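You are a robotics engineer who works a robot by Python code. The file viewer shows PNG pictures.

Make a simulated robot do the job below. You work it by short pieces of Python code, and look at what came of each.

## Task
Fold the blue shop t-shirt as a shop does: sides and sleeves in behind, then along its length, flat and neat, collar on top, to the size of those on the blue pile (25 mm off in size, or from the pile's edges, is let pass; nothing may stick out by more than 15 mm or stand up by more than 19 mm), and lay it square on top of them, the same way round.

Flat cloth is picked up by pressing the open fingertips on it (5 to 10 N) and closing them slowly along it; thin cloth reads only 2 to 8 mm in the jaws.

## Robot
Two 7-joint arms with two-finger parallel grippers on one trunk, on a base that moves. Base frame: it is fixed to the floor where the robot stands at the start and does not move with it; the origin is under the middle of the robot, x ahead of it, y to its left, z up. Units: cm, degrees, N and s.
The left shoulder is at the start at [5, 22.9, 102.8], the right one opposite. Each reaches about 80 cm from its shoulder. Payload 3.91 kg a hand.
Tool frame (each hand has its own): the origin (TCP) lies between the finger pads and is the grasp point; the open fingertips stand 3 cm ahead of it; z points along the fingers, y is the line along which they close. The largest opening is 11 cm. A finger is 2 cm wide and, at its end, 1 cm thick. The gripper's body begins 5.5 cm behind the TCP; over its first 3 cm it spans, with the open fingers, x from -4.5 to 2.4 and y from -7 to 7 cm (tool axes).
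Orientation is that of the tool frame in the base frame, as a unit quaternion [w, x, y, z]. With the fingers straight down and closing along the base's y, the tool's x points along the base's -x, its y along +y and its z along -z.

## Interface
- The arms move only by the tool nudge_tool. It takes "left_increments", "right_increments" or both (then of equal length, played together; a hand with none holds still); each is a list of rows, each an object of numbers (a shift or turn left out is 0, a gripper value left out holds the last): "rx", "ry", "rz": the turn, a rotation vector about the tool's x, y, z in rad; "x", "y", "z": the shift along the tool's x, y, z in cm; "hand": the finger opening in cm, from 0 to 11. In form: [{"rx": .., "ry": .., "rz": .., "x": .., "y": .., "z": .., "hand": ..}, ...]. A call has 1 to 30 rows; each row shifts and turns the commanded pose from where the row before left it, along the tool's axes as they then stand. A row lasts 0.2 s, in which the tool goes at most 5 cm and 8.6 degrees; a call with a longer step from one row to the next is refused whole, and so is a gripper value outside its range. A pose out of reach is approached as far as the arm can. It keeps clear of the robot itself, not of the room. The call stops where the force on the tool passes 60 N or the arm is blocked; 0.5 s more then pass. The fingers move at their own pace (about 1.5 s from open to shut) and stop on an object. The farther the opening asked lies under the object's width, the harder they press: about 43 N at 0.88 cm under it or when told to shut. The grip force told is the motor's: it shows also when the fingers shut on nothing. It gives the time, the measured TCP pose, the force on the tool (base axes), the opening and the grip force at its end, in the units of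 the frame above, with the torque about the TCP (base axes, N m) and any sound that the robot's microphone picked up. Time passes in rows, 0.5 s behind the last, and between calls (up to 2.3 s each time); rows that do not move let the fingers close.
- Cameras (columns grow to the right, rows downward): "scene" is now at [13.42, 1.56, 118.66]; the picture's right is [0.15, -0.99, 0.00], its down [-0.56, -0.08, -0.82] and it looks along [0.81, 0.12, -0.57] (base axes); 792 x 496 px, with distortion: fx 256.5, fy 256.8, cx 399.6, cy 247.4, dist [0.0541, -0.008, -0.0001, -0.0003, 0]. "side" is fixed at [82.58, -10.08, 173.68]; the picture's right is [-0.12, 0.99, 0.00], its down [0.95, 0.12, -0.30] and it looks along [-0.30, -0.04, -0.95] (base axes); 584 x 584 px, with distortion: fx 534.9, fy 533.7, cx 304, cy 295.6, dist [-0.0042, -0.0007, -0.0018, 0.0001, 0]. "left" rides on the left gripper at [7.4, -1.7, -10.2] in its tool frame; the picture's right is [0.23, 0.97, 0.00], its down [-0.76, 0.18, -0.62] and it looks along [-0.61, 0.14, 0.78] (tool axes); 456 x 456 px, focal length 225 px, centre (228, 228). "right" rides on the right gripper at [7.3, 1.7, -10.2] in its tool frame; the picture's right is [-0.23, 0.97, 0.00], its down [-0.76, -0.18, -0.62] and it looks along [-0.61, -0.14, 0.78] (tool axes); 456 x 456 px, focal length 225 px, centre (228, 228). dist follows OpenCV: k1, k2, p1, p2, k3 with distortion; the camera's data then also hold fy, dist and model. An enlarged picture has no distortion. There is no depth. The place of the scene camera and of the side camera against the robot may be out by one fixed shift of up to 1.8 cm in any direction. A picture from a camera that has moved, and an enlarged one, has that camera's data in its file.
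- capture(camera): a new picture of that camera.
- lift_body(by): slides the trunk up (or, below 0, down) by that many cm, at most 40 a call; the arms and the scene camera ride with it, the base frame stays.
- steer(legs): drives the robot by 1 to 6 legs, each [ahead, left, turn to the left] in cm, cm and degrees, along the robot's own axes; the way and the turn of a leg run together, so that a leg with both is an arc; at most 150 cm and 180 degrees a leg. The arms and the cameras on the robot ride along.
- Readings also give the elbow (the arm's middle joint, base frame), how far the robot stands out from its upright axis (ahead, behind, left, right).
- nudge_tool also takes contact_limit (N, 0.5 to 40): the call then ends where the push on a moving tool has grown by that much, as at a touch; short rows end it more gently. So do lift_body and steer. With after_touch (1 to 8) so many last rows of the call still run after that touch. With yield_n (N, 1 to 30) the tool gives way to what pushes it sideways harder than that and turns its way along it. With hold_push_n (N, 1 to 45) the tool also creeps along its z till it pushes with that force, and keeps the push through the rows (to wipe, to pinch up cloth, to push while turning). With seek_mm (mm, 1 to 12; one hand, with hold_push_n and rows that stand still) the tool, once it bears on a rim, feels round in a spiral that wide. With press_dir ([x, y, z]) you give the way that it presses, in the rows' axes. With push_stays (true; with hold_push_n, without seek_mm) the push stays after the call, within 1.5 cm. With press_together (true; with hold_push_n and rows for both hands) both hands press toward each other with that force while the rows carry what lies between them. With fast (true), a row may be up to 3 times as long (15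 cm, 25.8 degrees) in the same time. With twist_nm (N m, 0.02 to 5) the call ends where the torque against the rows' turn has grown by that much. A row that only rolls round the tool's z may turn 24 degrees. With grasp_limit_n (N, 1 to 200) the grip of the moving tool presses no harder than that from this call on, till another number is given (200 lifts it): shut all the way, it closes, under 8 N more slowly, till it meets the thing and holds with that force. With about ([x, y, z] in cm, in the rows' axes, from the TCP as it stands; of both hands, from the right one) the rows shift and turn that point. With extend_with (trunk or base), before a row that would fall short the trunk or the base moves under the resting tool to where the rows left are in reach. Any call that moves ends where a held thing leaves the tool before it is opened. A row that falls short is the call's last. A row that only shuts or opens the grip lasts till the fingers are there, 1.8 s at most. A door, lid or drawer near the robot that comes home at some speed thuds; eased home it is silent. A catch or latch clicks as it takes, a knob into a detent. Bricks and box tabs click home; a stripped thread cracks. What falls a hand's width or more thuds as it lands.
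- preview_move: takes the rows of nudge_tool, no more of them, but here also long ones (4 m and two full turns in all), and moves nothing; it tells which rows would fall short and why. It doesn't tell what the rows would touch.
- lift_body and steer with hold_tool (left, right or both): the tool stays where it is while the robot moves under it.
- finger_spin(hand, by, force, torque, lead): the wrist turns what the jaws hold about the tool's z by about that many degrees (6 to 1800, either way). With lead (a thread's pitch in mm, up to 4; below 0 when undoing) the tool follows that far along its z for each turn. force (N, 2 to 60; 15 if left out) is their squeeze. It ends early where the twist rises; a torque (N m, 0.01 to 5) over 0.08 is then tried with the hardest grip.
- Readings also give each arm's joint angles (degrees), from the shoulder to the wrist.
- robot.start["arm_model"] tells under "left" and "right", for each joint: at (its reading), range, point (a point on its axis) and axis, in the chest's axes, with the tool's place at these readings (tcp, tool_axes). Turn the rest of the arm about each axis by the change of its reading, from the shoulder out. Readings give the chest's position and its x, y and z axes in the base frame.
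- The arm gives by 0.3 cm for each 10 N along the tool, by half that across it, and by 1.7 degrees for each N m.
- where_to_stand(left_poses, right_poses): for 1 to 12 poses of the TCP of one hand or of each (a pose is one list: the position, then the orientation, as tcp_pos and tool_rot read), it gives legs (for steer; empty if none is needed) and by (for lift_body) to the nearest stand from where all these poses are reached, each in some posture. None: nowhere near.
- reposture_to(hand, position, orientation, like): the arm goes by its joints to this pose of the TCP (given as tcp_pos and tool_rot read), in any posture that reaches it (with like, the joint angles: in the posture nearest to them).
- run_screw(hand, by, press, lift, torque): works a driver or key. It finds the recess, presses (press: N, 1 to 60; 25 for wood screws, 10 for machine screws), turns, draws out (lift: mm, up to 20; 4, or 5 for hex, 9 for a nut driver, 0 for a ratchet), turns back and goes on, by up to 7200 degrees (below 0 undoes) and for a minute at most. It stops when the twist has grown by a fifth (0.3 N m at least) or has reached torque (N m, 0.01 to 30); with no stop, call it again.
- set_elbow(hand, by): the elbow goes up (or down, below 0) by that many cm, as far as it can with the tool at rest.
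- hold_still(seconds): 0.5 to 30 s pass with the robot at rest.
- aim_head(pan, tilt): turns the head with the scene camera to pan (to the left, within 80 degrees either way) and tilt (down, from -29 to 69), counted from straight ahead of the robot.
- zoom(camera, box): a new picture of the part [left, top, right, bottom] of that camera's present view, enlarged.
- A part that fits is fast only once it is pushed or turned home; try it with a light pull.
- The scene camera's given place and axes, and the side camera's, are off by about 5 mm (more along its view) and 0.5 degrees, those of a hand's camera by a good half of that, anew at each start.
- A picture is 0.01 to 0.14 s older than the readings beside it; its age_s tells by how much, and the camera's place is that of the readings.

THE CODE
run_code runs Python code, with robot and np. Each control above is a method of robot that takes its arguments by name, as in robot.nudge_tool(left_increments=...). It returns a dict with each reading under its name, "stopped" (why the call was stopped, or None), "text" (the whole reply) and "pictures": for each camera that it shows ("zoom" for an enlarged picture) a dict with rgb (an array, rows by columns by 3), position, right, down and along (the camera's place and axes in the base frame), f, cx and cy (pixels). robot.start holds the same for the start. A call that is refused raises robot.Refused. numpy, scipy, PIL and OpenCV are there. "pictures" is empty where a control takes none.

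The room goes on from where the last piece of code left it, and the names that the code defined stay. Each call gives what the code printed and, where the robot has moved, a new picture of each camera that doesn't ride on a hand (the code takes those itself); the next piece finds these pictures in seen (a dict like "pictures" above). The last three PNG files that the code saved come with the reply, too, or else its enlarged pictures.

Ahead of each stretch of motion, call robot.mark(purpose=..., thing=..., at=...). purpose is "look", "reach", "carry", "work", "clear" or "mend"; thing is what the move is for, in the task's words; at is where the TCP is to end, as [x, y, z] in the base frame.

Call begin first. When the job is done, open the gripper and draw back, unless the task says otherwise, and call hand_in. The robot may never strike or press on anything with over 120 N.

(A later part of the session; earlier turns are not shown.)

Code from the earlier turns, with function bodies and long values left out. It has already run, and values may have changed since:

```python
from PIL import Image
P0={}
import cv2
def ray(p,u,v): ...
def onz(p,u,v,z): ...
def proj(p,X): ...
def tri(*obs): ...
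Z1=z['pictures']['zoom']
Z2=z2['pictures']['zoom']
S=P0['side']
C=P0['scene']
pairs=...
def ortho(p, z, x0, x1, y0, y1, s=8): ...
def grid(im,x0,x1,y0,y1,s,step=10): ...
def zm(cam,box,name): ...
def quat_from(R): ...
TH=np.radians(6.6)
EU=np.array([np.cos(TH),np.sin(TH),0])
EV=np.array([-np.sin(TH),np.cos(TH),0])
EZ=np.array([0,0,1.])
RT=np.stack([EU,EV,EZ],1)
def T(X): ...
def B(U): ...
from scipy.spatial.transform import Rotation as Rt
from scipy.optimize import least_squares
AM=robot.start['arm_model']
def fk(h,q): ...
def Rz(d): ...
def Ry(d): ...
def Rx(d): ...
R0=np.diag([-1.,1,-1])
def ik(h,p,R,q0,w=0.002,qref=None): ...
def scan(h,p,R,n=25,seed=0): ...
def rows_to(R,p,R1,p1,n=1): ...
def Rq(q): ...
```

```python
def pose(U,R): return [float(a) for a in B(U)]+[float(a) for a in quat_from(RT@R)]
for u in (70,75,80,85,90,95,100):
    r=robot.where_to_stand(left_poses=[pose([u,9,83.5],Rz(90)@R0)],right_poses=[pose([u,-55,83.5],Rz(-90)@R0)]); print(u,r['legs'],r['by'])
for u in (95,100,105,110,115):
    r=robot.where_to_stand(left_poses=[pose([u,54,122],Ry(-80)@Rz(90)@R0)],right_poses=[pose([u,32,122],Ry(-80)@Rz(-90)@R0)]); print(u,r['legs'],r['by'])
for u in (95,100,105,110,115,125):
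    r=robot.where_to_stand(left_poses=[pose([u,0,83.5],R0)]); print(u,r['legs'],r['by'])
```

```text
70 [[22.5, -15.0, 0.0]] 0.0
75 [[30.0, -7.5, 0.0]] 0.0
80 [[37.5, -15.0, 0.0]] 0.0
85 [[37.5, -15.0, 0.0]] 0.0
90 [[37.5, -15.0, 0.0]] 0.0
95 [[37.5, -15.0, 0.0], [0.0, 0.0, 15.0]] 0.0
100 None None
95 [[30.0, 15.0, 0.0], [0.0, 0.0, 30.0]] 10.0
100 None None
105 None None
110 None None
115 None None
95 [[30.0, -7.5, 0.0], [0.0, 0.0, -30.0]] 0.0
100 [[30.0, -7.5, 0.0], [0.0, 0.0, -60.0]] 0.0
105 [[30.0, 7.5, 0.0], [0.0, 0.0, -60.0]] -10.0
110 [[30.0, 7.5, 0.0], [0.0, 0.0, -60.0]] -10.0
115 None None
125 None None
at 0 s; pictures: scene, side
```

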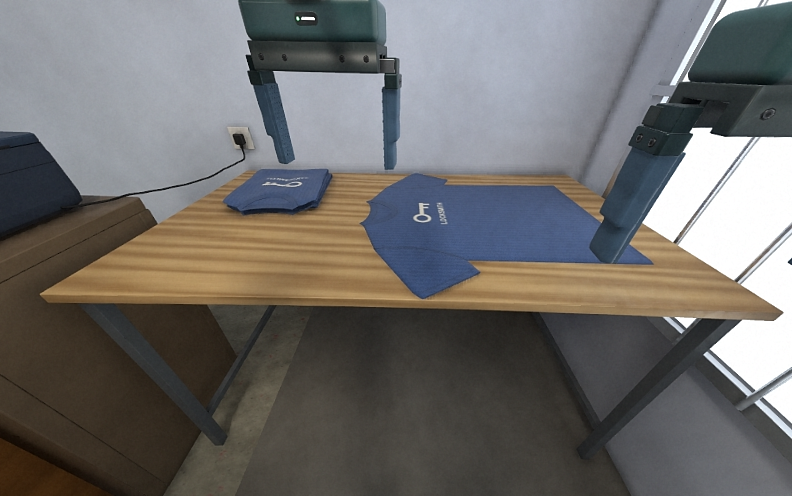

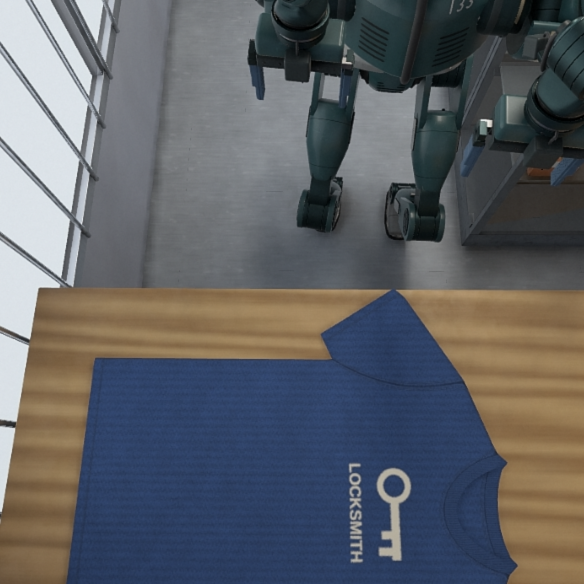

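```python
robot.mark(purpose='look',thing='shelf beside the way to the blue pile',at=[41.9,13.2,111.7])
r=robot.aim_head(pan=75,tilt=35); print(r['text'])
H1=robot.capture(camera='scene')['pictures']['scene']
Image.fromarray(H1['rgb']).resize((1584,992),Image.LANCZOS).save('a.png')
```

```text
t: 1.8
left_tcp_pos: [41.92, 13.15, 111.74]
left_tool_rot: [0.003, 0.004, 1.0, 0.001]
left_wrist_force: [-0.1, -0.2, 0.0]
left_moment: [0.02, -0.02, 0.0]
left_opening: 11.0
left_gripper_force: 0.0
left_joint angles: [143.7, 27.2, -114.3, 86.4, -44.7, 97.8, -128.5]
left_elbow: [22.48, 35.51, 125.21]
right_tcp_pos: [31.09, -16.52, 109.2]
right_tool_rot: [0.005, 0.001, 1.0, 0.001]
right_wrist_force: [0.0, -0.1, 0.0]
right_moment: [0.01, 0.0, 0.0]
right_opening: 11.0
right_gripper_force: 0.1
right_joint angles: [148.7, 43.9, -107.1, 113.4, -43.1, 97.5, -113.6]
right_elbow: [17.8, -43.03, 122.71]
trunk travel left (down, up): [-24.8, 25.5]
robot x, y, heading: [-0.07, 0.07, 0.2]
stands out: [47.0, 30.0, 43.0, 50.0]
chest position: [0.0, -0.0, 102.82]
chest axes: [[1.0, 0.0, 0.0], [0.0, 1.0, 0.0], [0.0, 0.0, 1.0]]
head pan, tilt: [75.1, 35.0]
at 2 s; pictures: scene, side, a.png
```

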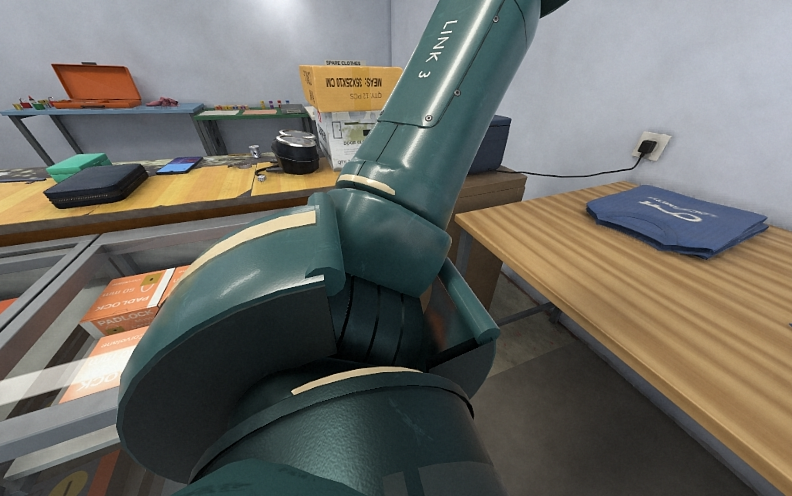

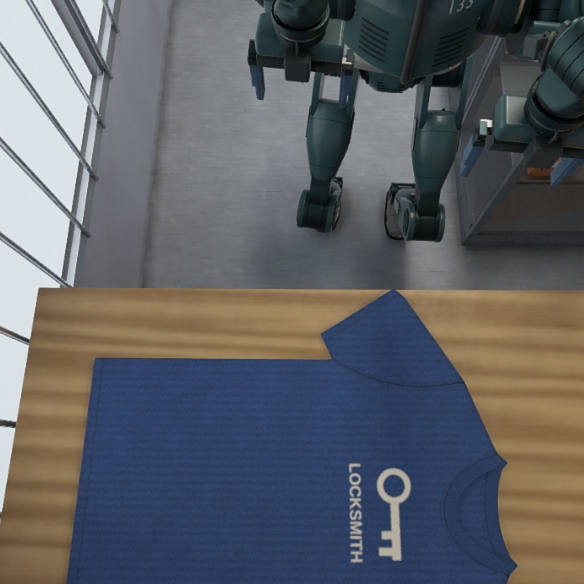

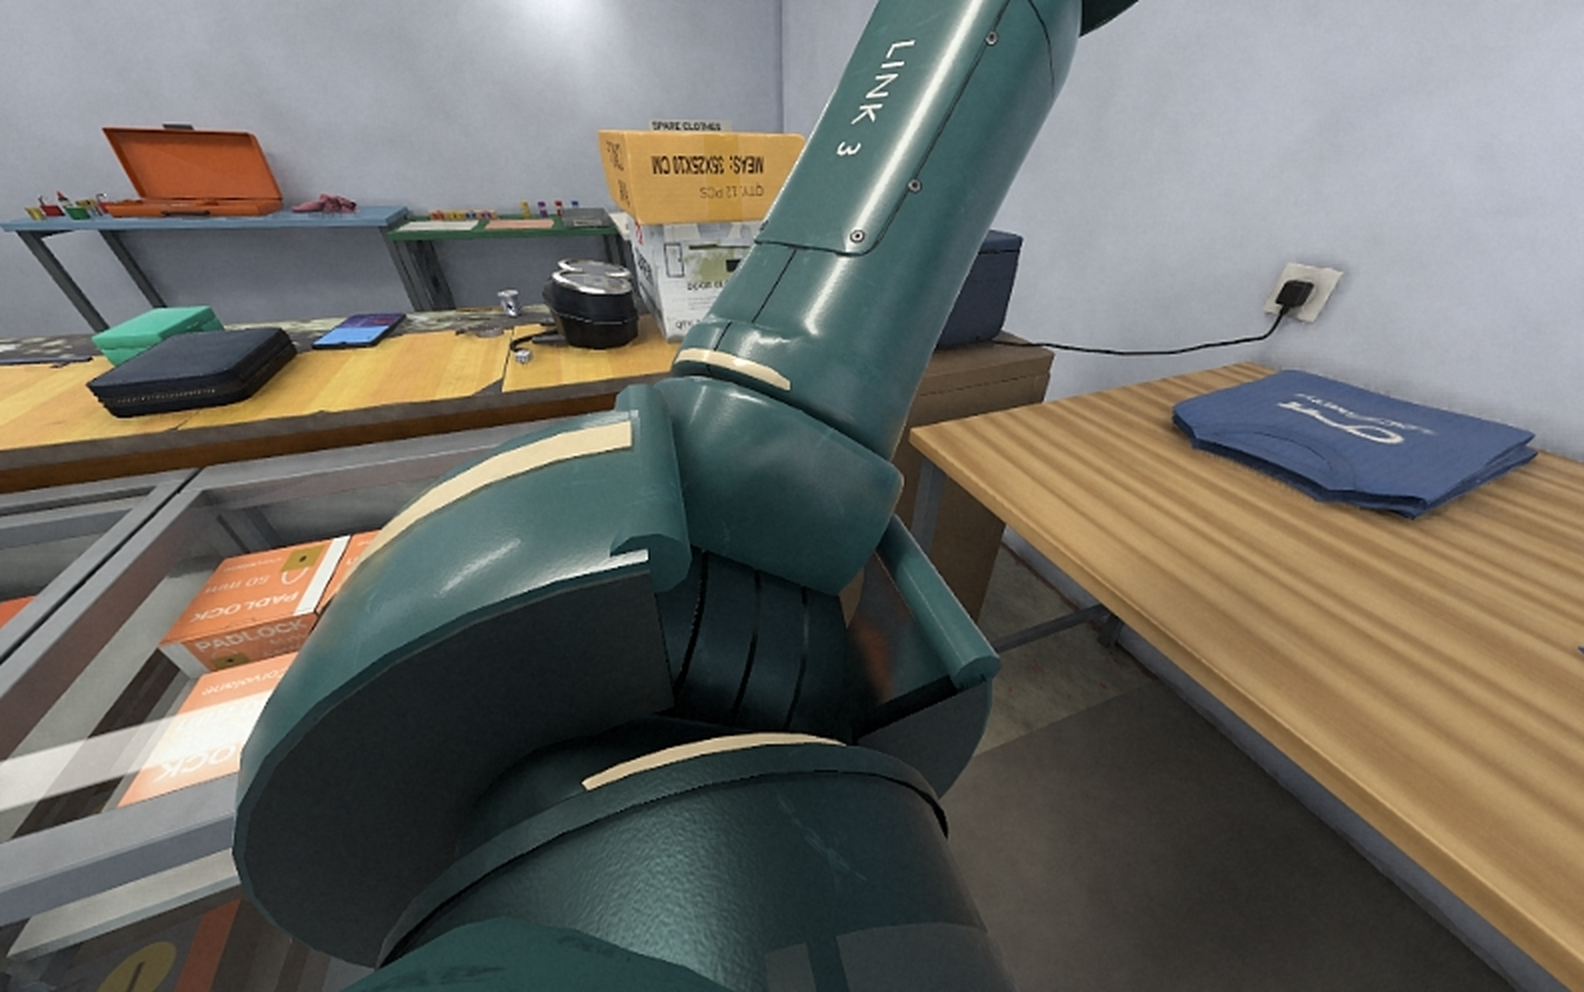

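```python
print({a:b for a,b in H1.items() if a!='rgb'})
for zz in (80,85,90,95,100):
    print(zz,[T(onz(H1,u,v,zz)) for u,v in ((0,463),(115,425),(100,234),(240,210))])
Z3=zm('scene',[575,170,780,275],'a.png')
```

```text
{'position': array([  5.7,  10.2, 118.6]), 'right': array([ 1. , -0.3,  0. ]), 'down': array([-0.1, -0.6, -0.8]), 'along': array([ 0.2,  0.8, -0.6]), 'f': 256.5, 'cx': 399.6, 'cy': 247.4, 'fy': 256.8, 'dist': array([ 0.1, -0. , -0. , -0. ,  0. ]), 'model': 'radial', 'age_s': 0.042}
80 [array([-31.4,  37.5,  80. ]), array([-21.3,  37.3,  80. ]), array([-45.2,  96. ,  80. ]), array([-13.2,  99.3,  80. ])]
85 [array([-26.4,  33.9,  85. ]), array([-17.7,  33.7,  85. ]), array([-38.5,  84.8,  85. ]), array([-10.6,  87.6,  85. ])]
90 [array([-21.5,  30.3,  90. ]), array([-14. ,  30.1,  90. ]), array([-31.7,  73.6,  90. ]), array([-8., 76., 90.])]
95 [array([-16.5,  26.6,  95. ]), array([-10.4,  26.5,  95. ]), array([-25. ,  62.4,  95. ]), array([-5.4, 64.4, 95. ])]
100 [array([-11.6,  23. , 100. ]), array([ -6.7,  22.9, 100. ]), array([-18.3,  51.2, 100. ]), array([ -2.8,  52.8, 100. ])]
at 2 s; pictures: a.png
```

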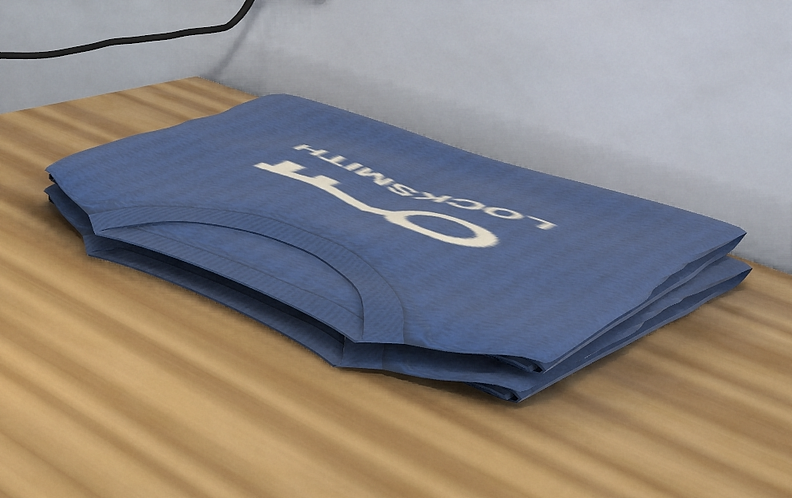

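```python
np.set_printoptions(precision=2,suppress=True,linewidth=170)
def tipcorners(st,h,op=None):
    p=np.array(st[h+'_tcp_pos']);R=Rq(st[h+'_tool_rot']);o=(st[h+'_opening'] if op is None else op)/2
    return [np.array([p+R@np.array([x,s*y,3]) for x,y in((-1,o),(1,o),(1,o+1),(-1,o+1))]) for s in(1,-1)]
def drawtips(pic,st,k=1):
    im=cv2.resize(pic['rgb'],None,fx=k,fy=k,interpolation=cv2.INTER_CUBIC)
    for h in('left','right'):
        for c in tipcorners(st,h):
            if ((c-pic['position'])@pic['along']).min()<1: continue
            uv=(proj(pic,c)+.5)*k-.5
            if np.abs(uv).max()<1e4: cv2.polylines(im,[(uv*16).astype(np.int32)],True,(255,0,0),1,cv2.LINE_AA,4)
    return im
st=robot.start
Zs1=robot.zoom(camera='side',box=[450,110,584,200])['pictures']['zoom']
Zs2=robot.zoom(camera='side',box=[240,50,374,140])['pictures']['zoom']
print(Zs1['rgb'].shape)
Image.fromarray(np.vstack([drawtips(Zs1,st,2),drawtips(Zs2,st,2)])).save('a.png')
Image.fromarray(np.vstack([drawtips(Z1,st,1),drawtips(Z2,st,1)])).save('b.png')
Image.fromarray(np.hstack([drawtips(P0['left'],st,2),drawtips(P0['right'],st,2)])).save('c.png')
```

```text
(584, 584, 3)
at 2 s; pictures: b.png, c.png
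```

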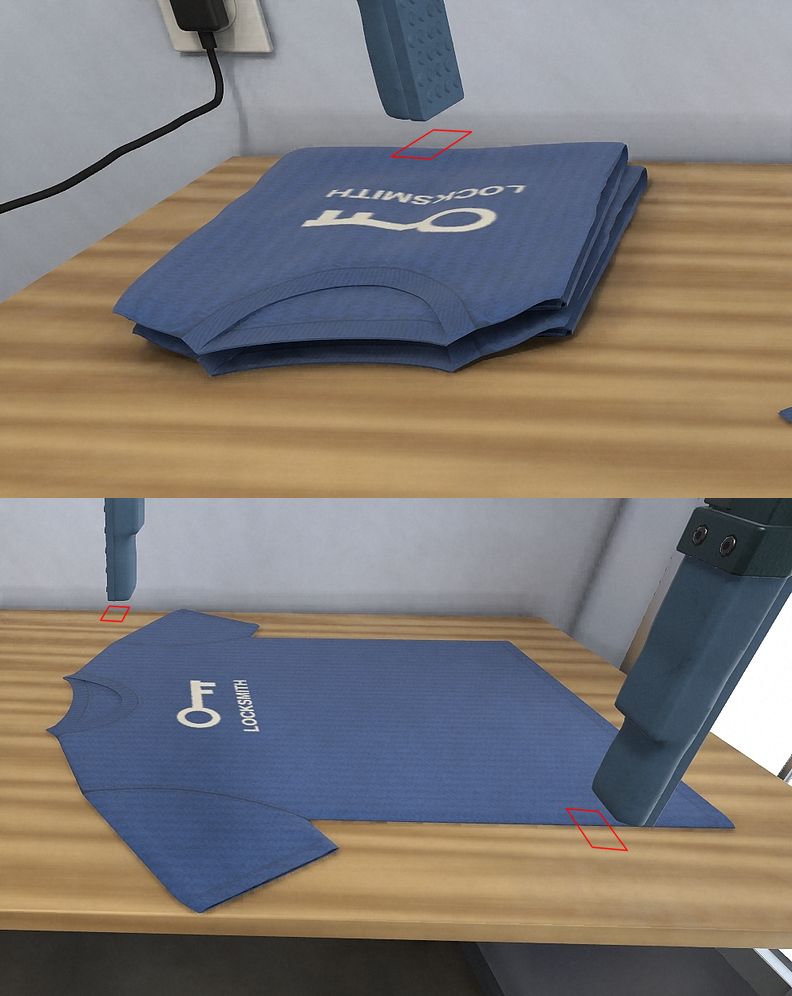

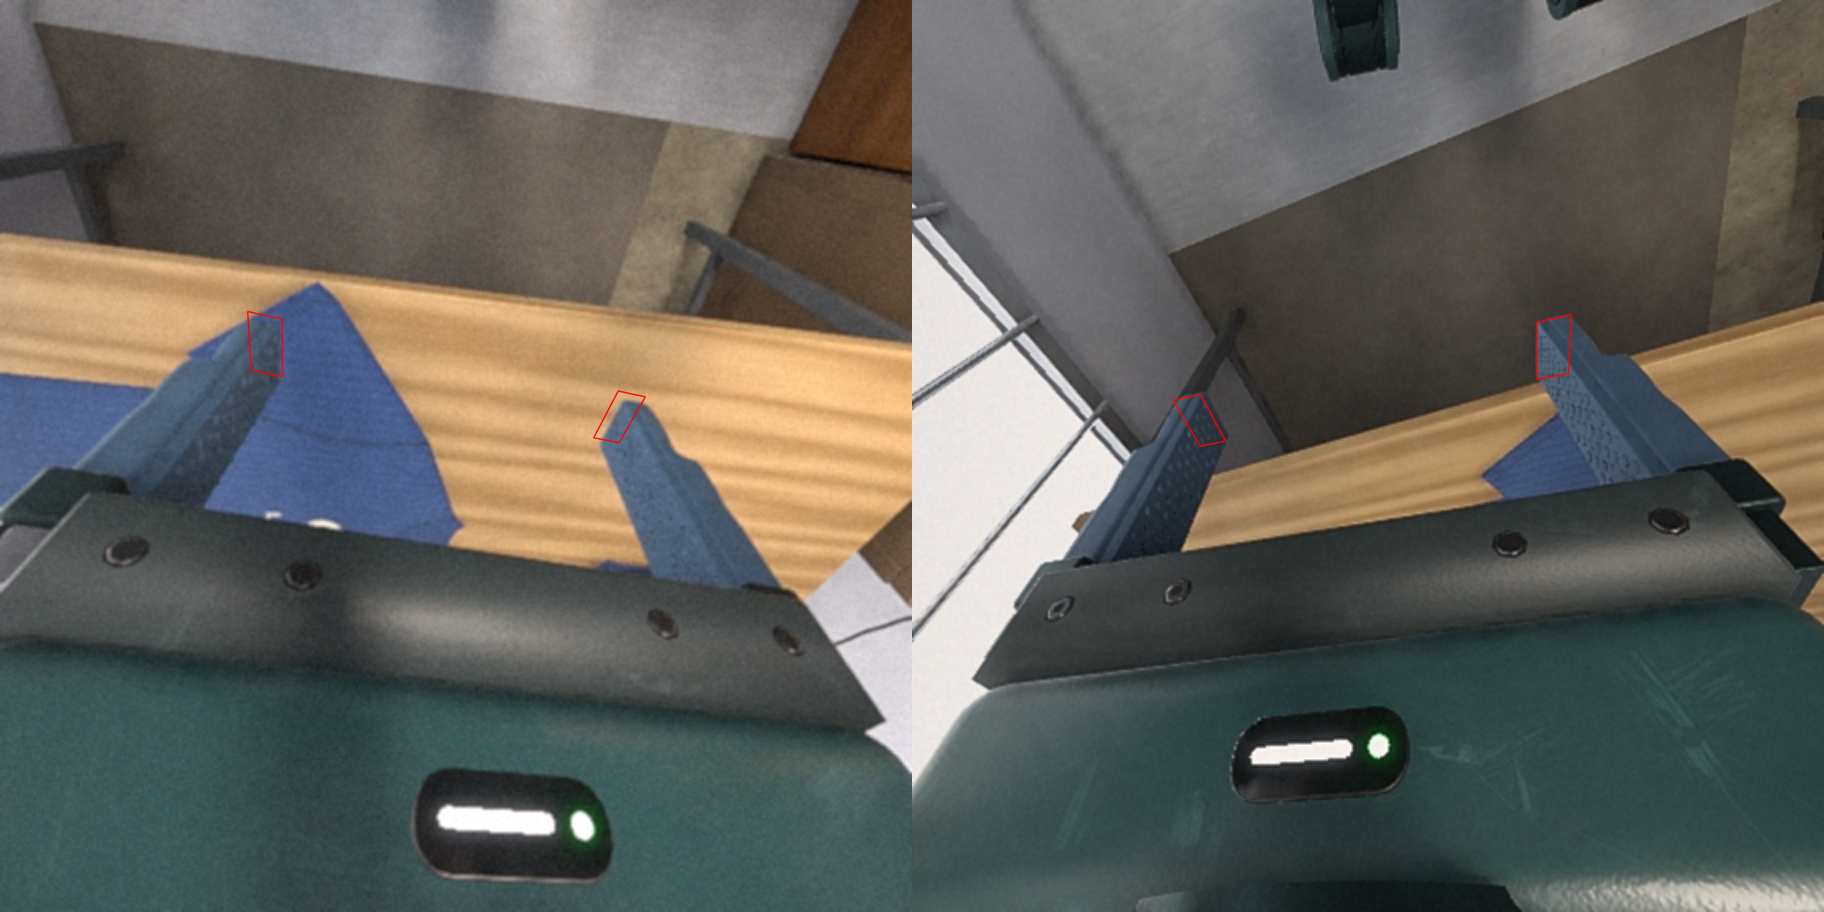

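View /workdir/runs/start0/a.png

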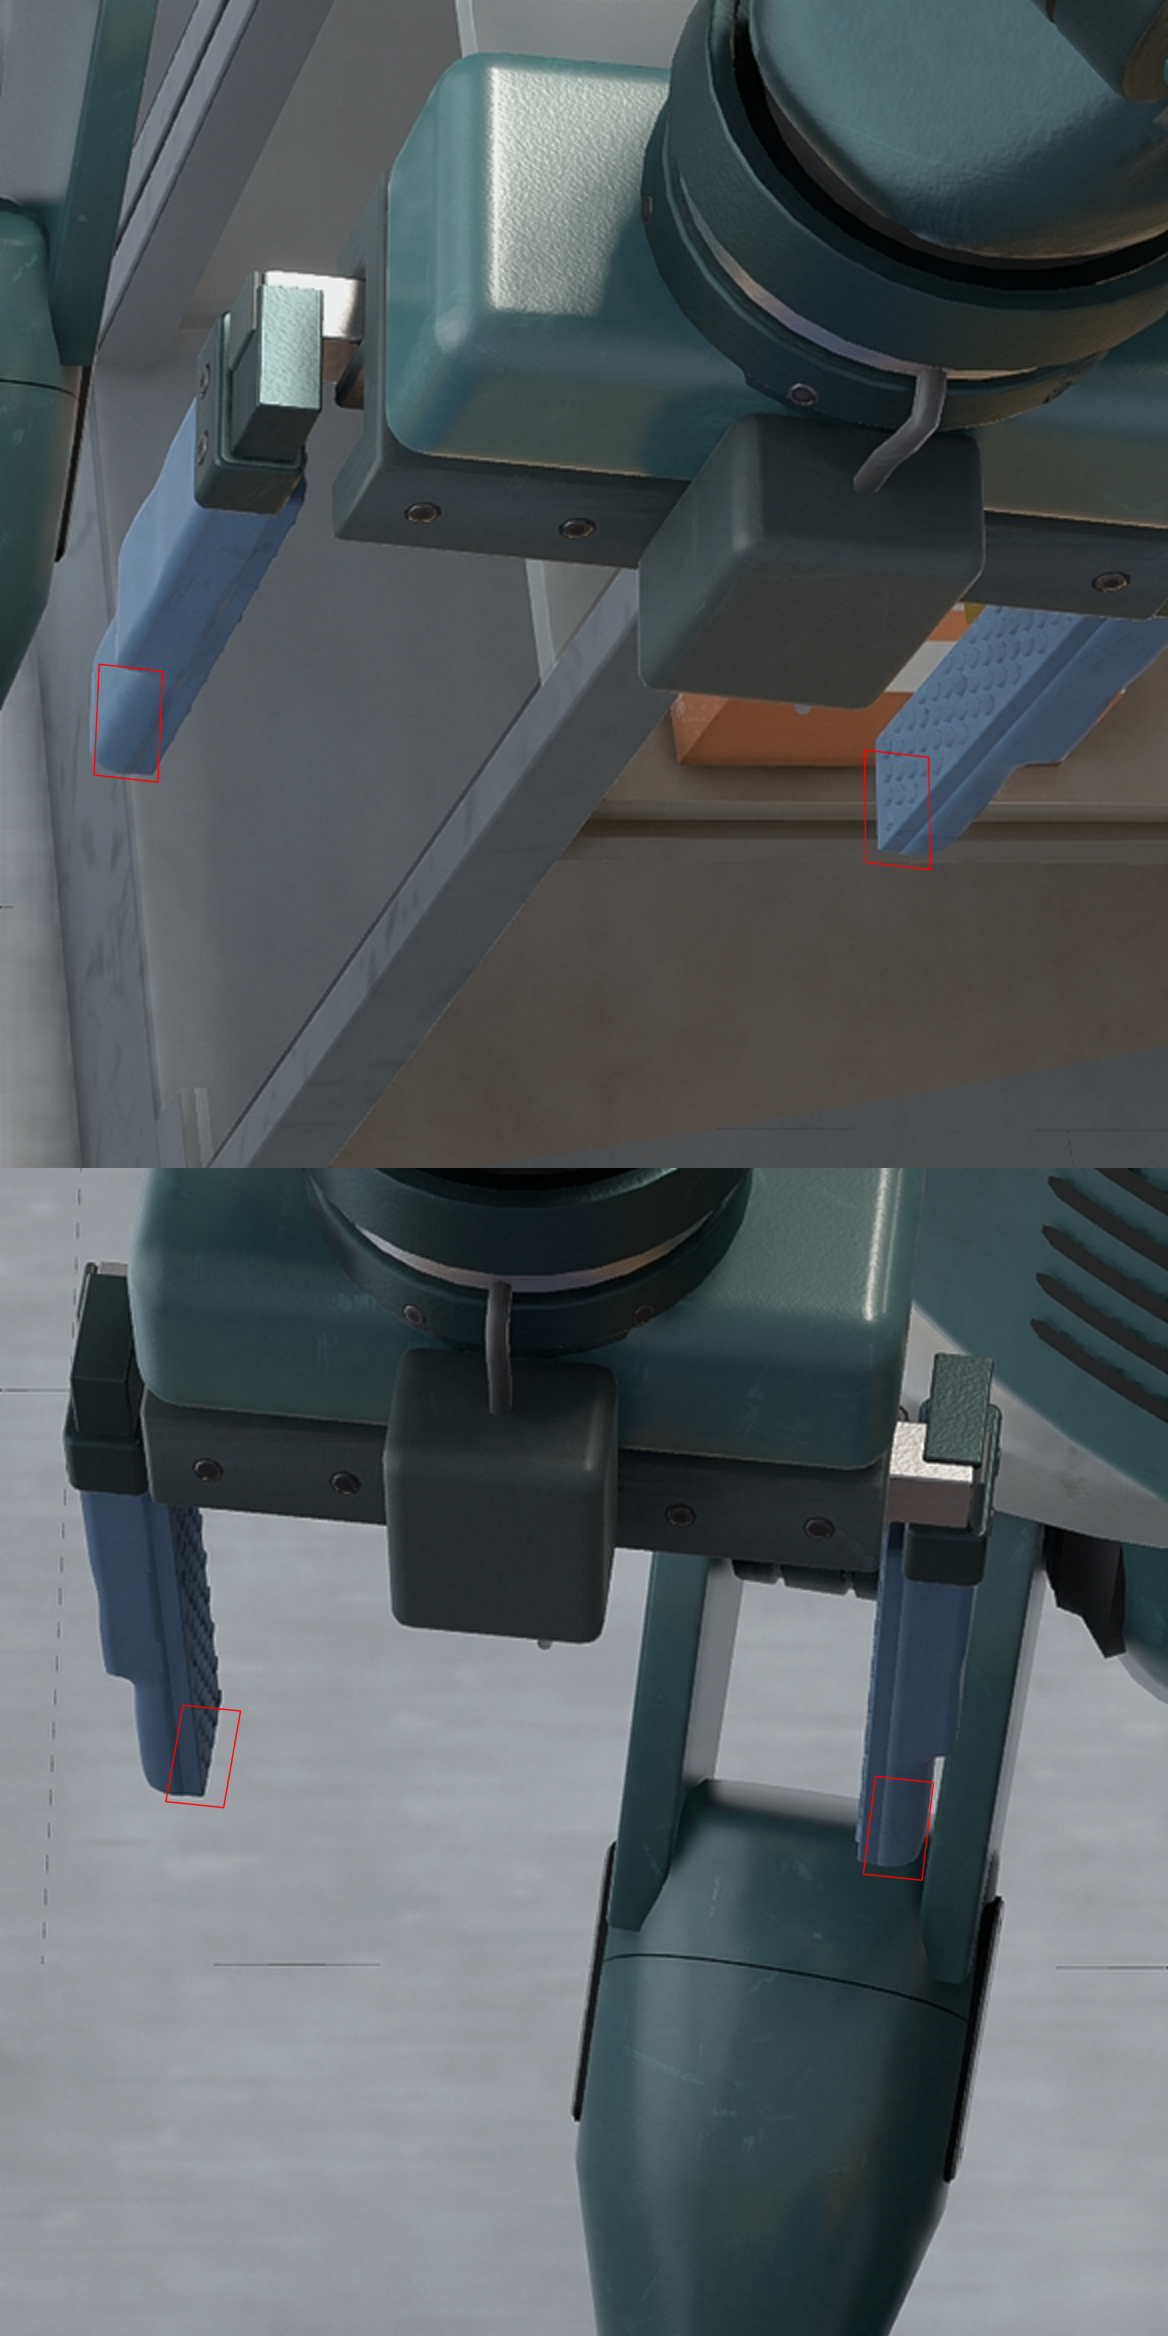

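```python
def tp(st,h,x,y,z=3): return np.array(st[h+'_tcp_pos'])+Rq(st[h+'_tool_rot'])@np.array([x,y,z])
obs_side=[(Zs1,tp(st,'left',-1,-5.5),(157/2,773/2)),(Zs1,tp(st,'left',-1,5.5),(879/2,850/2)),(Zs1,tp(st,'left',1,5.5),(876/2,738/2)),(Zs2,tp(st,'right',-1,-5.5),(204/2,627/2)),(Zs2,tp(st,'right',-1,5.5),(858/2,693/2))]
obs_sc=[(Z1,tp(st,'left',1,5.5),(424,121)),(Z1,tp(st,'left',-1,5.5),(464,97)),(Z2,tp(st,'left',1,-5.5),(107,102)),(Z2,tp(st,'right',-1,5.5),(593,289)),(Z2,tp(st,'right',1,5.5),(618,325))]
def fitshift(obs):
    A=np.zeros((3,3));b=np.zeros(3);L=[]
    for p,X,uv in obs:
        o,d=ray(p,*uv);M=np.eye(3)-np.outer(d,d);A+=M;b+=M@(X-o);L.append((M,X-o))
    s=np.linalg.solve(A,b);return s,[round(float(np.linalg.norm(M@(x-s))),2) for M,x in L]
print(fitshift(obs_side));print(fitshift(obs_sc));print(fitshift(obs_side+obs_sc))
SH=fitshift(obs_side+obs_sc)[0]
def fix(p): 
    q=dict(p);q['position']=np.array(p['position'])+SH;return q
for k,(a,b) in pairs.items():
    X,e=tri((fix(Z2),*a),(fix(S),*b));print(k,T(X),e)
print('left cam', T(onz(P0['left'],318/2,283/2,79.7)),T(onz(P0['left'],188/2,355/2,79.7)),T(onz(P0['left'],463/2,525/2,79.7)),'right',T(onz(P0['right'],(1483-912)/2,476/2,79.7)))
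for k,(a,b) in {'shL':((112,312),(48,169)),'colL':((199,354),(95,232)),'colR':((447,346),(355,342)),'shR':((563,300),(546,364)),'farR':((626,143),(746,233)),'lo shR':((573,335),(519,401)),'lo colR':((453,372),(338,367)),'lo farR':((647,167),(752,268))}.items():
    X,e=tri((fix(Z1),*a),(fix(Z3),*b));print(k,T(X),e)
```

```text
(array([-0.32,  0.16, -0.78]), [0.05, 0.06, 0.03, 0.08, 0.08])
(array([-0.54, -0.14, -0.67]), [0.12, 0.14, 0.38, 0.08, 0.13])
(array([-0.33,  0.03, -0.73]), [0.18, 0.13, 0.13, 0.19, 0.06, 0.15, 0.18, 0.26, 0.29, 0.37])
hemN [ 63.15 -56.33  80.04] [0.05, 0.05]
pitN [ 63.08 -14.84  79.99] [0.22, 0.22]
slvLow [ 58.57 -16.67  80.11] [0.13, 0.13]
slvTop [50.05 -3.31 80.05] [0.12, 0.12]
shN [67.02  8.29 80.06] [0.07, 0.07]
colN [80.38 14.34 79.98] [0.04, 0.04]
colF [96.   14.41 79.83] [0.04, 0.04]
left cam [50.61 -3.49 79.7 ] [ 59.31 -17.27  79.7 ] [81.65 13.55 79.7 ] right [ 59.59 -16.49  79.7 ]
shL [83.8  55.39 84.15] [0.2, 0.2]
colL [82.37 49.93 82.17] [0.16, 0.16]
colR [84.06 35.32 82.11] [0.15, 0.15]
shR [88.91 29.4  83.14] [0.07, 0.07]
farR [118.85  33.06  83.45] [0.25, 0.25]
lo shR [89.52 29.44 80.4 ] [0.05, 0.05]
lo colR [83.73 35.21 80.5 ] [0.14, 0.14]
lo farR [120.14  31.98  81.07] [0.18, 0.18]
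at 2 s; pictures: none, as the robot has not moved
```

```python
np.set_printoptions(precision=1,suppress=True,linewidth=170)
ZT=79.7
def chest(U,R,base,hz=102.8):
    Rb=Rz(base[2]); return Rb.T@(np.array(U,float)-[base[0],base[1],hz]),Rb.T@R
def tool(tip,R): return np.array(tip,float)-3*R[:,2]
def report(h,tip,R,base,hz=102.8,n=14):
    p,Rc=chest(tool(tip,R),R,base,hz); sol=scan(h,p,Rc,n)
    if not sol: return 'none'
    E=np.array([Rz(base[2])@e+[base[0],base[1],hz] for q,e in sol])
    return f'{len(sol)} elbow v {E[:,1].min():.0f}..{E[:,1].max():.0f} z {E[:,2].min():.0f}..{E[:,2].max():.0f}'
base=(14,-14,0)
print(report('right',[74,-54.7,ZT],Rz(-90)@R0,base))
for hz in (102.8,115,127):
    for tilt in (0,30,45,60,80):
        print(hz,tilt,report('right',[47,-46.5,ZT+55],Ry(-tilt)@Rz(-90)@R0,base,hz))
```

```text
7 elbow v -55..-38 z 93..111
102.8 0 none
102.8 30 10 elbow v -53..-29 z 129..132
102.8 45 10 elbow v -59..-53 z 124..128
102.8 60 10 elbow v -62..-54 z 120..126
102.8 80 10 elbow v -65..-54 z 114..122
115 0 3 elbow v -29..-27 z 143..144
115 30 10 elbow v -63..-54 z 132..140
115 45 9 elbow v -65..-54 z 127..137
115 60 10 elbow v -66..-54 z 122..134
115 80 11 elbow v -68..-55 z 116..129
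127 0 7 elbow v -63..-54 z 143..153
127 30 8 elbow v -66..-54 z 136..150
127 45 8 elbow v -68..-54 z 132..147
127 60 none
127 80 none
at 2 s; pictures: none, as the robot has not moved
```

```python
ST=dict(r) if 'left_tcp_pos' in r else dict(robot.start)
def brief(r):
    global ST
    ST=r
    b=r['robot x, y, heading']; bt=T([b[0],b[1],0])
    print('t',r['t'],'stopped:',r['stopped'],'| base u,v,head %.1f %.1f %.1f'%(bt[0],bt[1],b[2]-6.6),'chest z',r['chest position'][2],'out',r['stands out'])
    for h in('left','right'):
        R=RT.T@Rq(r[h+'_tool_rot']);p=T(r[h+'_tcp_pos'])
        print(' ',h,'tip',np.round(p+3*R[:,2],2).tolist(),'z-ax',np.round(R[:,2],2).tolist(),'y-ax',np.round(R[:,1],2).tolist(),'open',r[h+'_opening'],'grip',r[h+'_gripper_force'],'F',np.round(T(r[h+'_wrist_force']),1).tolist(),'elbow',np.round(T(r[h+'_elbow']),0).tolist(),'q',r[h+'_joint angles'])
    known=('t:','left_','right_','trunk travel','robot x','stands out','chest ','head pan')
    ex=[l for l in r['text'].split('\n') if not l.startswith(known)]
    if ex: print('  >>',' | '.join(ex))
def leg_to(u,v,hd):
    b=ST['robot x, y, heading']; d=B([u,v,0])-[b[0],b[1],0]; d=Rz(-b[2])@d
    return [float(d[0]),float(d[1]),float(hd+6.6-b[2])]
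robot.mark(purpose='reach',thing='blue t-shirt',at=[float(a) for a in B([56,-1,111.7])])
r=robot.aim_head(pan=0,tilt=38); ST=r
lg=leg_to(14,-14,0);print(lg)
r=robot.steer(legs=[lg]);brief(r)
```

```text
[15.543071147073887, -12.422429736494903, 6.3999999999999995]
t 5.5 stopped: None | base u,v,head 14.7 -13.1 0.0 chest z 102.82 out [47.0, 30.0, 43.0, 49.0]
  left tip [56.49, -0.02, 108.76] z-ax [0.01, 0.0, -1.0] y-ax [0.01, 1.0, 0.0] open 11.0 grip 0.1 F [-0.2, 0.1, 0.1] elbow [37.0, 22.0, 125.0] q [143.7, 27.2, -114.3, 86.3, -44.7, 97.8, -128.5]
  right tip [45.67, -29.69, 106.23] z-ax [0.01, 0.0, -1.0] y-ax [0.0, 1.0, 0.0] open 11.0 grip 0.0 F [0.1, 0.5, -0.1] elbow [32.0, -56.0, 123.0] q [148.6, 43.9, -107.1, 113.4, -43.1, 97.5, -113.6]
at 5 s; pictures: scene, side
```

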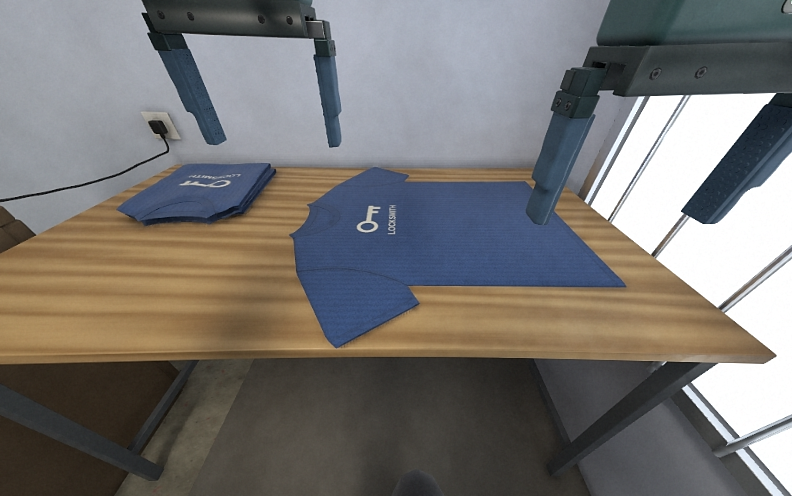

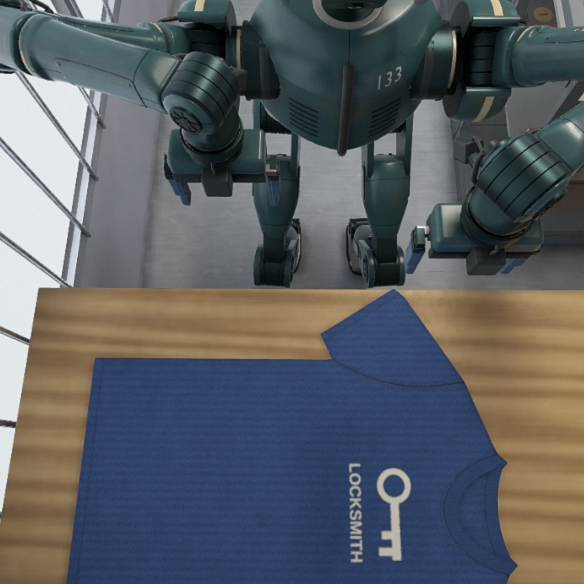

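```python
np.set_printoptions(precision=2,suppress=True,linewidth=170)
Z4=zm('scene',[110,135,290,245],'a.png')
Z5=zm('scene',[280,140,640,360],'b.png')
Z6=zm('side',[230,30,450,300],'c.png')
```

```text
at 5 s; pictures: a.png, b.png, c.png
```

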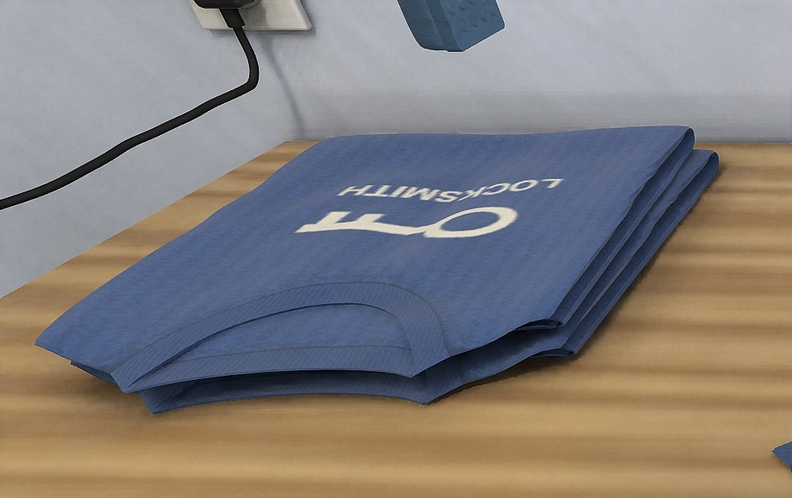

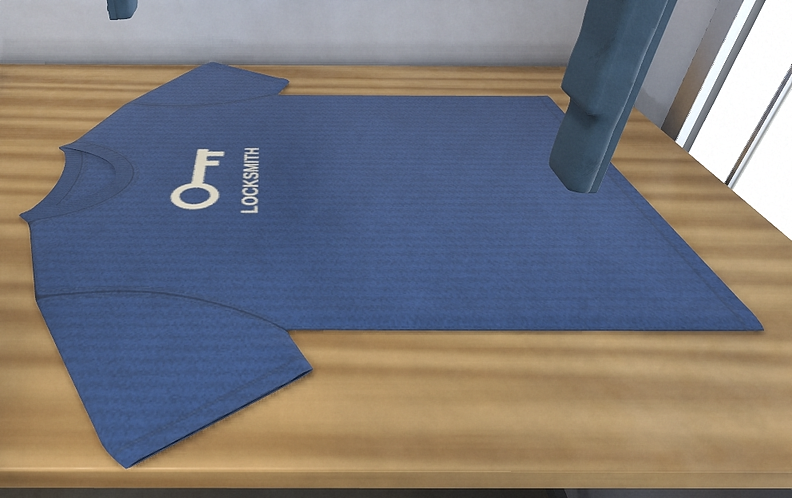

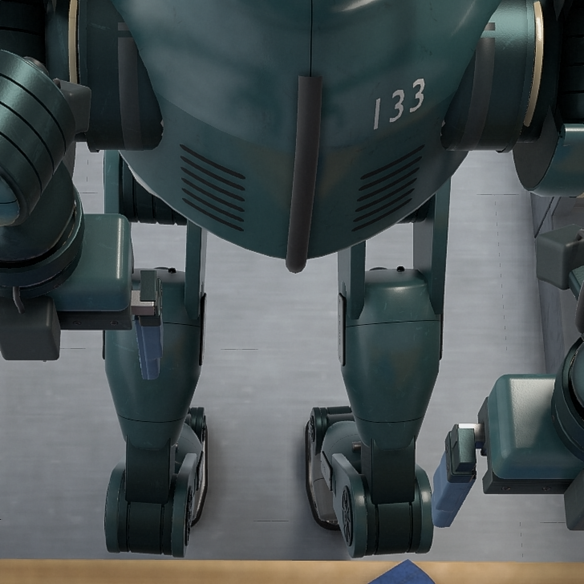

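```python
for k,(a,b,c) in {'shL':((112,312),(48,169),(35,344)),'colL':((199,354),(95,232),(126,392)),'colR':((447,346),(355,342),(411,377)),'shR':((563,300),(546,364),(561,322)),'farR':((626,143),(746,233),(692,127)),'lo shR':((573,335),(519,401),(574,355)),'lo colR':((453,372),(338,367),(422,403)),'lo colL':((212,375),(88,255),(153,413)),'lo farR':((647,167),(752,268),(717,153)),'keytip':((301,227),(254,166),(296,232)),'tblFL':((234,157),(197,77),(286,142))}.items():
    X,e=tri((fix(Z1),*a),(fix(Z3),*b),(fix(Z4),*c));X2,e2=tri((fix(Z1),*a),(fix(Z4),*c));print(k,T(X),e,T(X2),e2)
for k,(u,v) in {'hemN':(763,330),'pitN':(287,330),'slvLow':(313,371),'slvTop':(126,468),'shN':(38,298),'colN':(19,215),'colF':(58,148),'hemF':(548,96),'pitF':(280,95),'slvLowF':(289,80),'slvTopF':(213,62)}.items():
    print(k,T(onz(fix(Z5),u,v,80.0)))
# robot-fixed points from two side views
def inrobot(p,b):
    q=dict(p);Rb=Rz(b[2]);q['position']=Rb.T@(np.array(p['position'])+SH-[b[0],b[1],0])
    for k in('right','down','along'): q[k]=Rb.T@p[k]
    return q
b0=robot.start['robot x, y, heading'];b1=ST['robot x, y, heading']
S0=inrobot(S,b0);S1=inrobot(S,b1)
for k,(a,b) in {'chest rib':((405,83),(341.5,155)),'kneeR':((316,231),(271,285)),'kneeL':((427,241),(387,286))}.items():
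    print(k,*tri((S0,*a),(S1,*b)))
```

```text
shL [84.85 56.08 83.79] [0.13, 0.32, 0.22] [85.3  56.55 83.72] [0.06, 0.06]
colL [82.27 49.88 82.32] [0.06, 0.26, 0.2] [82.24 49.84 82.48] [0.07, 0.07]
colR [83.94 35.29 82.27] [0.05, 0.24, 0.19] [83.9  35.26 82.42] [0.07, 0.07]
shR [89.71 29.63 82.77] [0.12, 0.07, 0.05] [90.04 29.83 82.63] [0.07, 0.07]
farR [119.52  33.24  83.35] [0.15, 0.35, 0.21] [119.79  33.37  83.43] [0.03, 0.03]
lo shR [89.37 29.4  80.54] [0.02, 0.12, 0.13] [89.31 29.37 80.64] [0.07, 0.07]
lo colR [83.65 35.19 80.67] [0.02, 0.26, 0.25] [83.63 35.18 80.83] [0.12, 0.12]
lo colL [82.98 50.03 80.44] [0.14, 0.36, 0.23] [83.1  50.14 80.57] [0.05, 0.05]
lo farR [119.5   31.84  81.34] [0.13, 0.24, 0.12] [119.18  31.71  81.59] [0.0, 0.0]
keytip [99.61 51.31 83.59] [0.11, 0.35, 0.26] [100.03  51.63  83.6 ] [0.09, 0.09]
tblFL [124.61  70.29  80.07] [0.15, 0.47, 0.32] [124.79  70.43  80.25] [0.08, 0.08]
hemN [ 62.96 -56.52  80.  ]
pitN [ 62.92 -14.79  80.  ]
slvLow [ 58.36 -16.79  80.  ]
slvTop [49.77 -3.22 80.  ]
shN [66.95  8.3  80.  ]
colN [80.34 14.6  80.  ]
colF [95.68 14.64 80.  ]
hemF [112.32 -56.42  80.  ]
pitF [112.63 -14.97  80.  ]
slvLowF [118.54 -16.53  80.  ]
slvTopF [126.47  -3.54  80.  ]
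chest rib [15.5  -0.19 92.84] [0.09, 0.09]
kneeR [ 20.12 -14.97  35.71] [0.64, 0.64]
kneeL [21.16 15.6  38.99] [0.35, 0.35]
at 5 s; pictures: none, as the robot has not moved
```

```python
from scipy.spatial.transform import Slerp
from scipy.interpolate import PchipInterpolator
def cur(h):
    R=RT.T@Rq(ST[h+'_tool_rot']);p=T(ST[h+'_tcp_pos']);return p+3*R[:,2],R
def ease(n,a=0.25):
    t=(np.arange(2000)+.5)/2000; v=np.minimum(1,np.minimum(t,1-t)/a) if a>0 else np.ones_like(t)
    s=np.r_[0,np.cumsum(v)];s/=s[-1];return np.interp(np.arange(n+1)/n,np.linspace(0,1,2001),s)
def path(h,wps,n,ks=None,a=0.25,start=None):
    """wps: list of (tip,R); returns n+1 poses through them"""
    W=[start or cur(h)]+list(wps)
    Pp=np.array([w[0] for w in W],float)
    if ks is None:
        d=np.r_[0,np.cumsum(np.linalg.norm(np.diff(Pp,axis=0),axis=1)+1e-3)];ks=d/d[-1]
    s=ease(n,a); s[-1]=1
    pos=PchipInterpolator(ks,Pp)(s) if len(W)>2 else Pp[0]+np.outer(s,Pp[1]-Pp[0])
    Rs=Slerp(ks,Rt.from_matrix(np.array([w[1] for w in W])))(np.clip(s,0,1)).as_matrix()
    return list(zip(pos,Rs))
def torows(ps,hand=None):
    rows=[]
    for i,((p,R),(p1,R1)) in enumerate(zip(ps[:-1],ps[1:])):
        rw={k:float(v) for k,v in rows_to(R,tool(p,R),R1,tool(p1,R1)).items()}
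        if hand is not None:
            hv=hand[i] if hasattr(hand,'__len__') else hand
            if hv is not None: rw['hand']=float(hv)
        rows.append(rw)
    return rows
def mx(rows): return round(max(np.linalg.norm([r.get(k,0) for k in 'xyz']) for r in rows),2),round(max(np.degrees(np.linalg.norm([r.get(k,0) for k in('rx','ry','rz')])) for r in rows),1)
def prev(L=None,Rr=None):
    kw={}
    if L: kw['left_increments']=L;print('L',len(L),mx(L))
    if Rr: kw['right_increments']=Rr;print('R',len(Rr),mx(Rr))
    t=robot.preview_move(**kw)['text'];print(t);return t
def go(L=None,Rr=None,**k):
    if L: k['left_increments']=L
    if Rr: k['right_increments']=Rr
    r=robot.nudge_tool(**k);brief(r);return r
def mark(purpose,thing,tip,R=R0): robot.mark(purpose=purpose,thing=thing,at=[round(float(a),1) for a in B(tool(tip,R))])
RL=Rz(90)@R0;RR=Rz(-90)@R0
pL=np.array([74.1,8.9,ZT]);pR=np.array([74.1,-54.7,ZT])
n=17
L=torows(path('left',[(pL+[-1.5,-.5,12],Rz(70)@R0),(pL+[0,0,3],RL)],n,ks=[0,.75,1]),hand=5.0)
Rr=torows(path('right',[(pR+[-2,2,12],Rz(-70)@R0),(pR+[0,0,3],RR)],n,ks=[0,.75,1]),hand=5.0)
prev(L,Rr)
```

```text
L 17 (np.float64(2.87), np.float64(7.4))
R 17 (np.float64(4.9), np.float64(7.3))
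every row is in reach
at 5 s; pictures: scene, side
```

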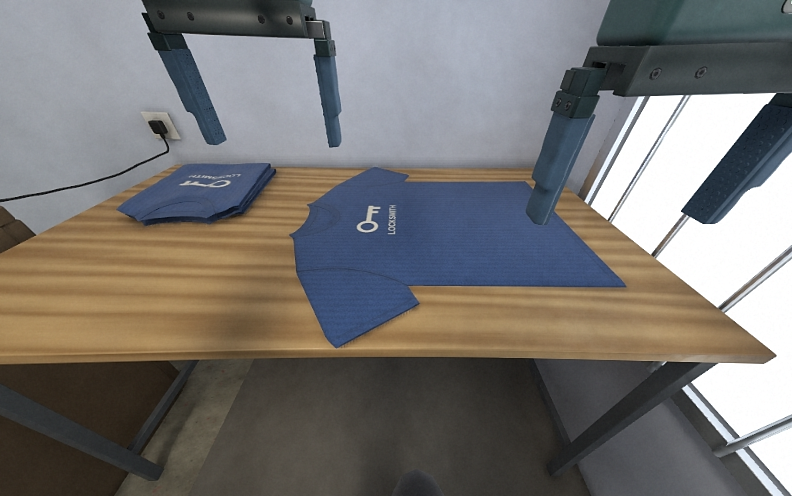

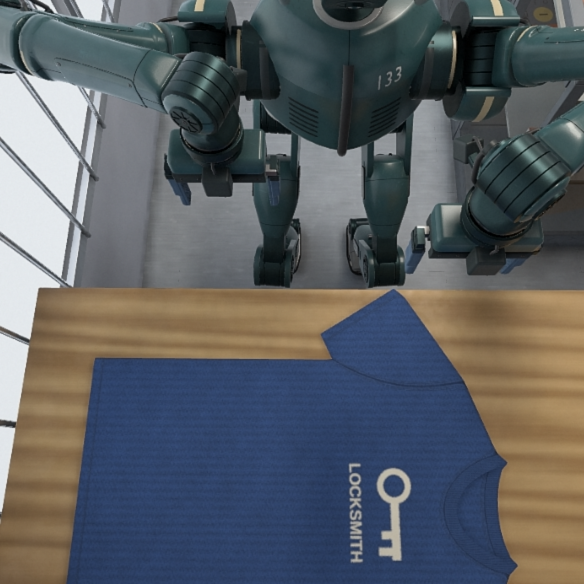

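```python
mark('reach','blue t-shirt, near fold line',pL,RL)
r=go(L,Rr)
def hands(name='a.png',k=2,st=None):
    global HC
    HC={c:robot.capture(camera=c)['pictures'][c] for c in('left','right')}
    Image.fromarray(np.hstack([cv2.resize(HC[c]['rgb'],None,fx=k,fy=k,interpolation=cv2.INTER_CUBIC) for c in('left','right')])).save(name)
hands()
def orthoT(p,z,u0,u1,v0,v1,s=8,step=5,g=True):
    us=np.arange(u1,u0,-1/s);vs=np.arange(v1,v0,-1/s)
    U,V=np.meshgrid(us,vs,indexing='ij')
    X=B(np.stack([U.ravel(),V.ravel(),np.full(U.size,z)],1))
    uv=proj(p,X).astype(np.float32); uv[((X-p['position'])@p['along'])<1]=-10
    im=cv2.remap(p['rgb'],uv[:,0].reshape(U.shape),uv[:,1].reshape(U.shape),cv2.INTER_CUBIC)
    return grid(im,u0,u1,v0,v1,s,step) if g else im
Image.fromarray(np.hstack([orthoT(HC['left'],ZT+.3,60,90,0,20,25,2),orthoT(HC['right'],ZT+.3,60,90,-66,-46,25,2)])).save('b.png')
```

```text
t 9.4 stopped: None | base u,v,head 14.7 -13.1 0.0 chest z 102.85 out [65.0, 30.0, 42.0, 48.0]
  left tip [74.1, 8.85, 82.66] z-ax [-0.0, 0.0, -1.0] y-ax [-1.0, 0.0, 0.0] open 4.99 grip 0.0 F [-0.2, 0.1, 0.1] elbow [47.0, 21.0, 111.0] q [107.9, 24.7, -123.4, 61.1, -62.9, 76.9, -61.9]
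  right tip [74.18, -54.8, 82.7] z-ax [-0.0, 0.0, -1.0] y-ax [1.0, -0.0, -0.0] open 5.04 grip 0.1 F [0.1, 0.3, -0.2] elbow [44.0, -54.0, 108.0] q [104.2, 38.7, -121.7, 45.7, -65.9, 82.2, -87.7]
  >> left joints allow a turn about the tool's z of: [110.0, -240.0] | right joints allow a turn about the tool's z of: [260.0, -80.0]
at 9 s; pictures: scene, side, a.png, b.png
```

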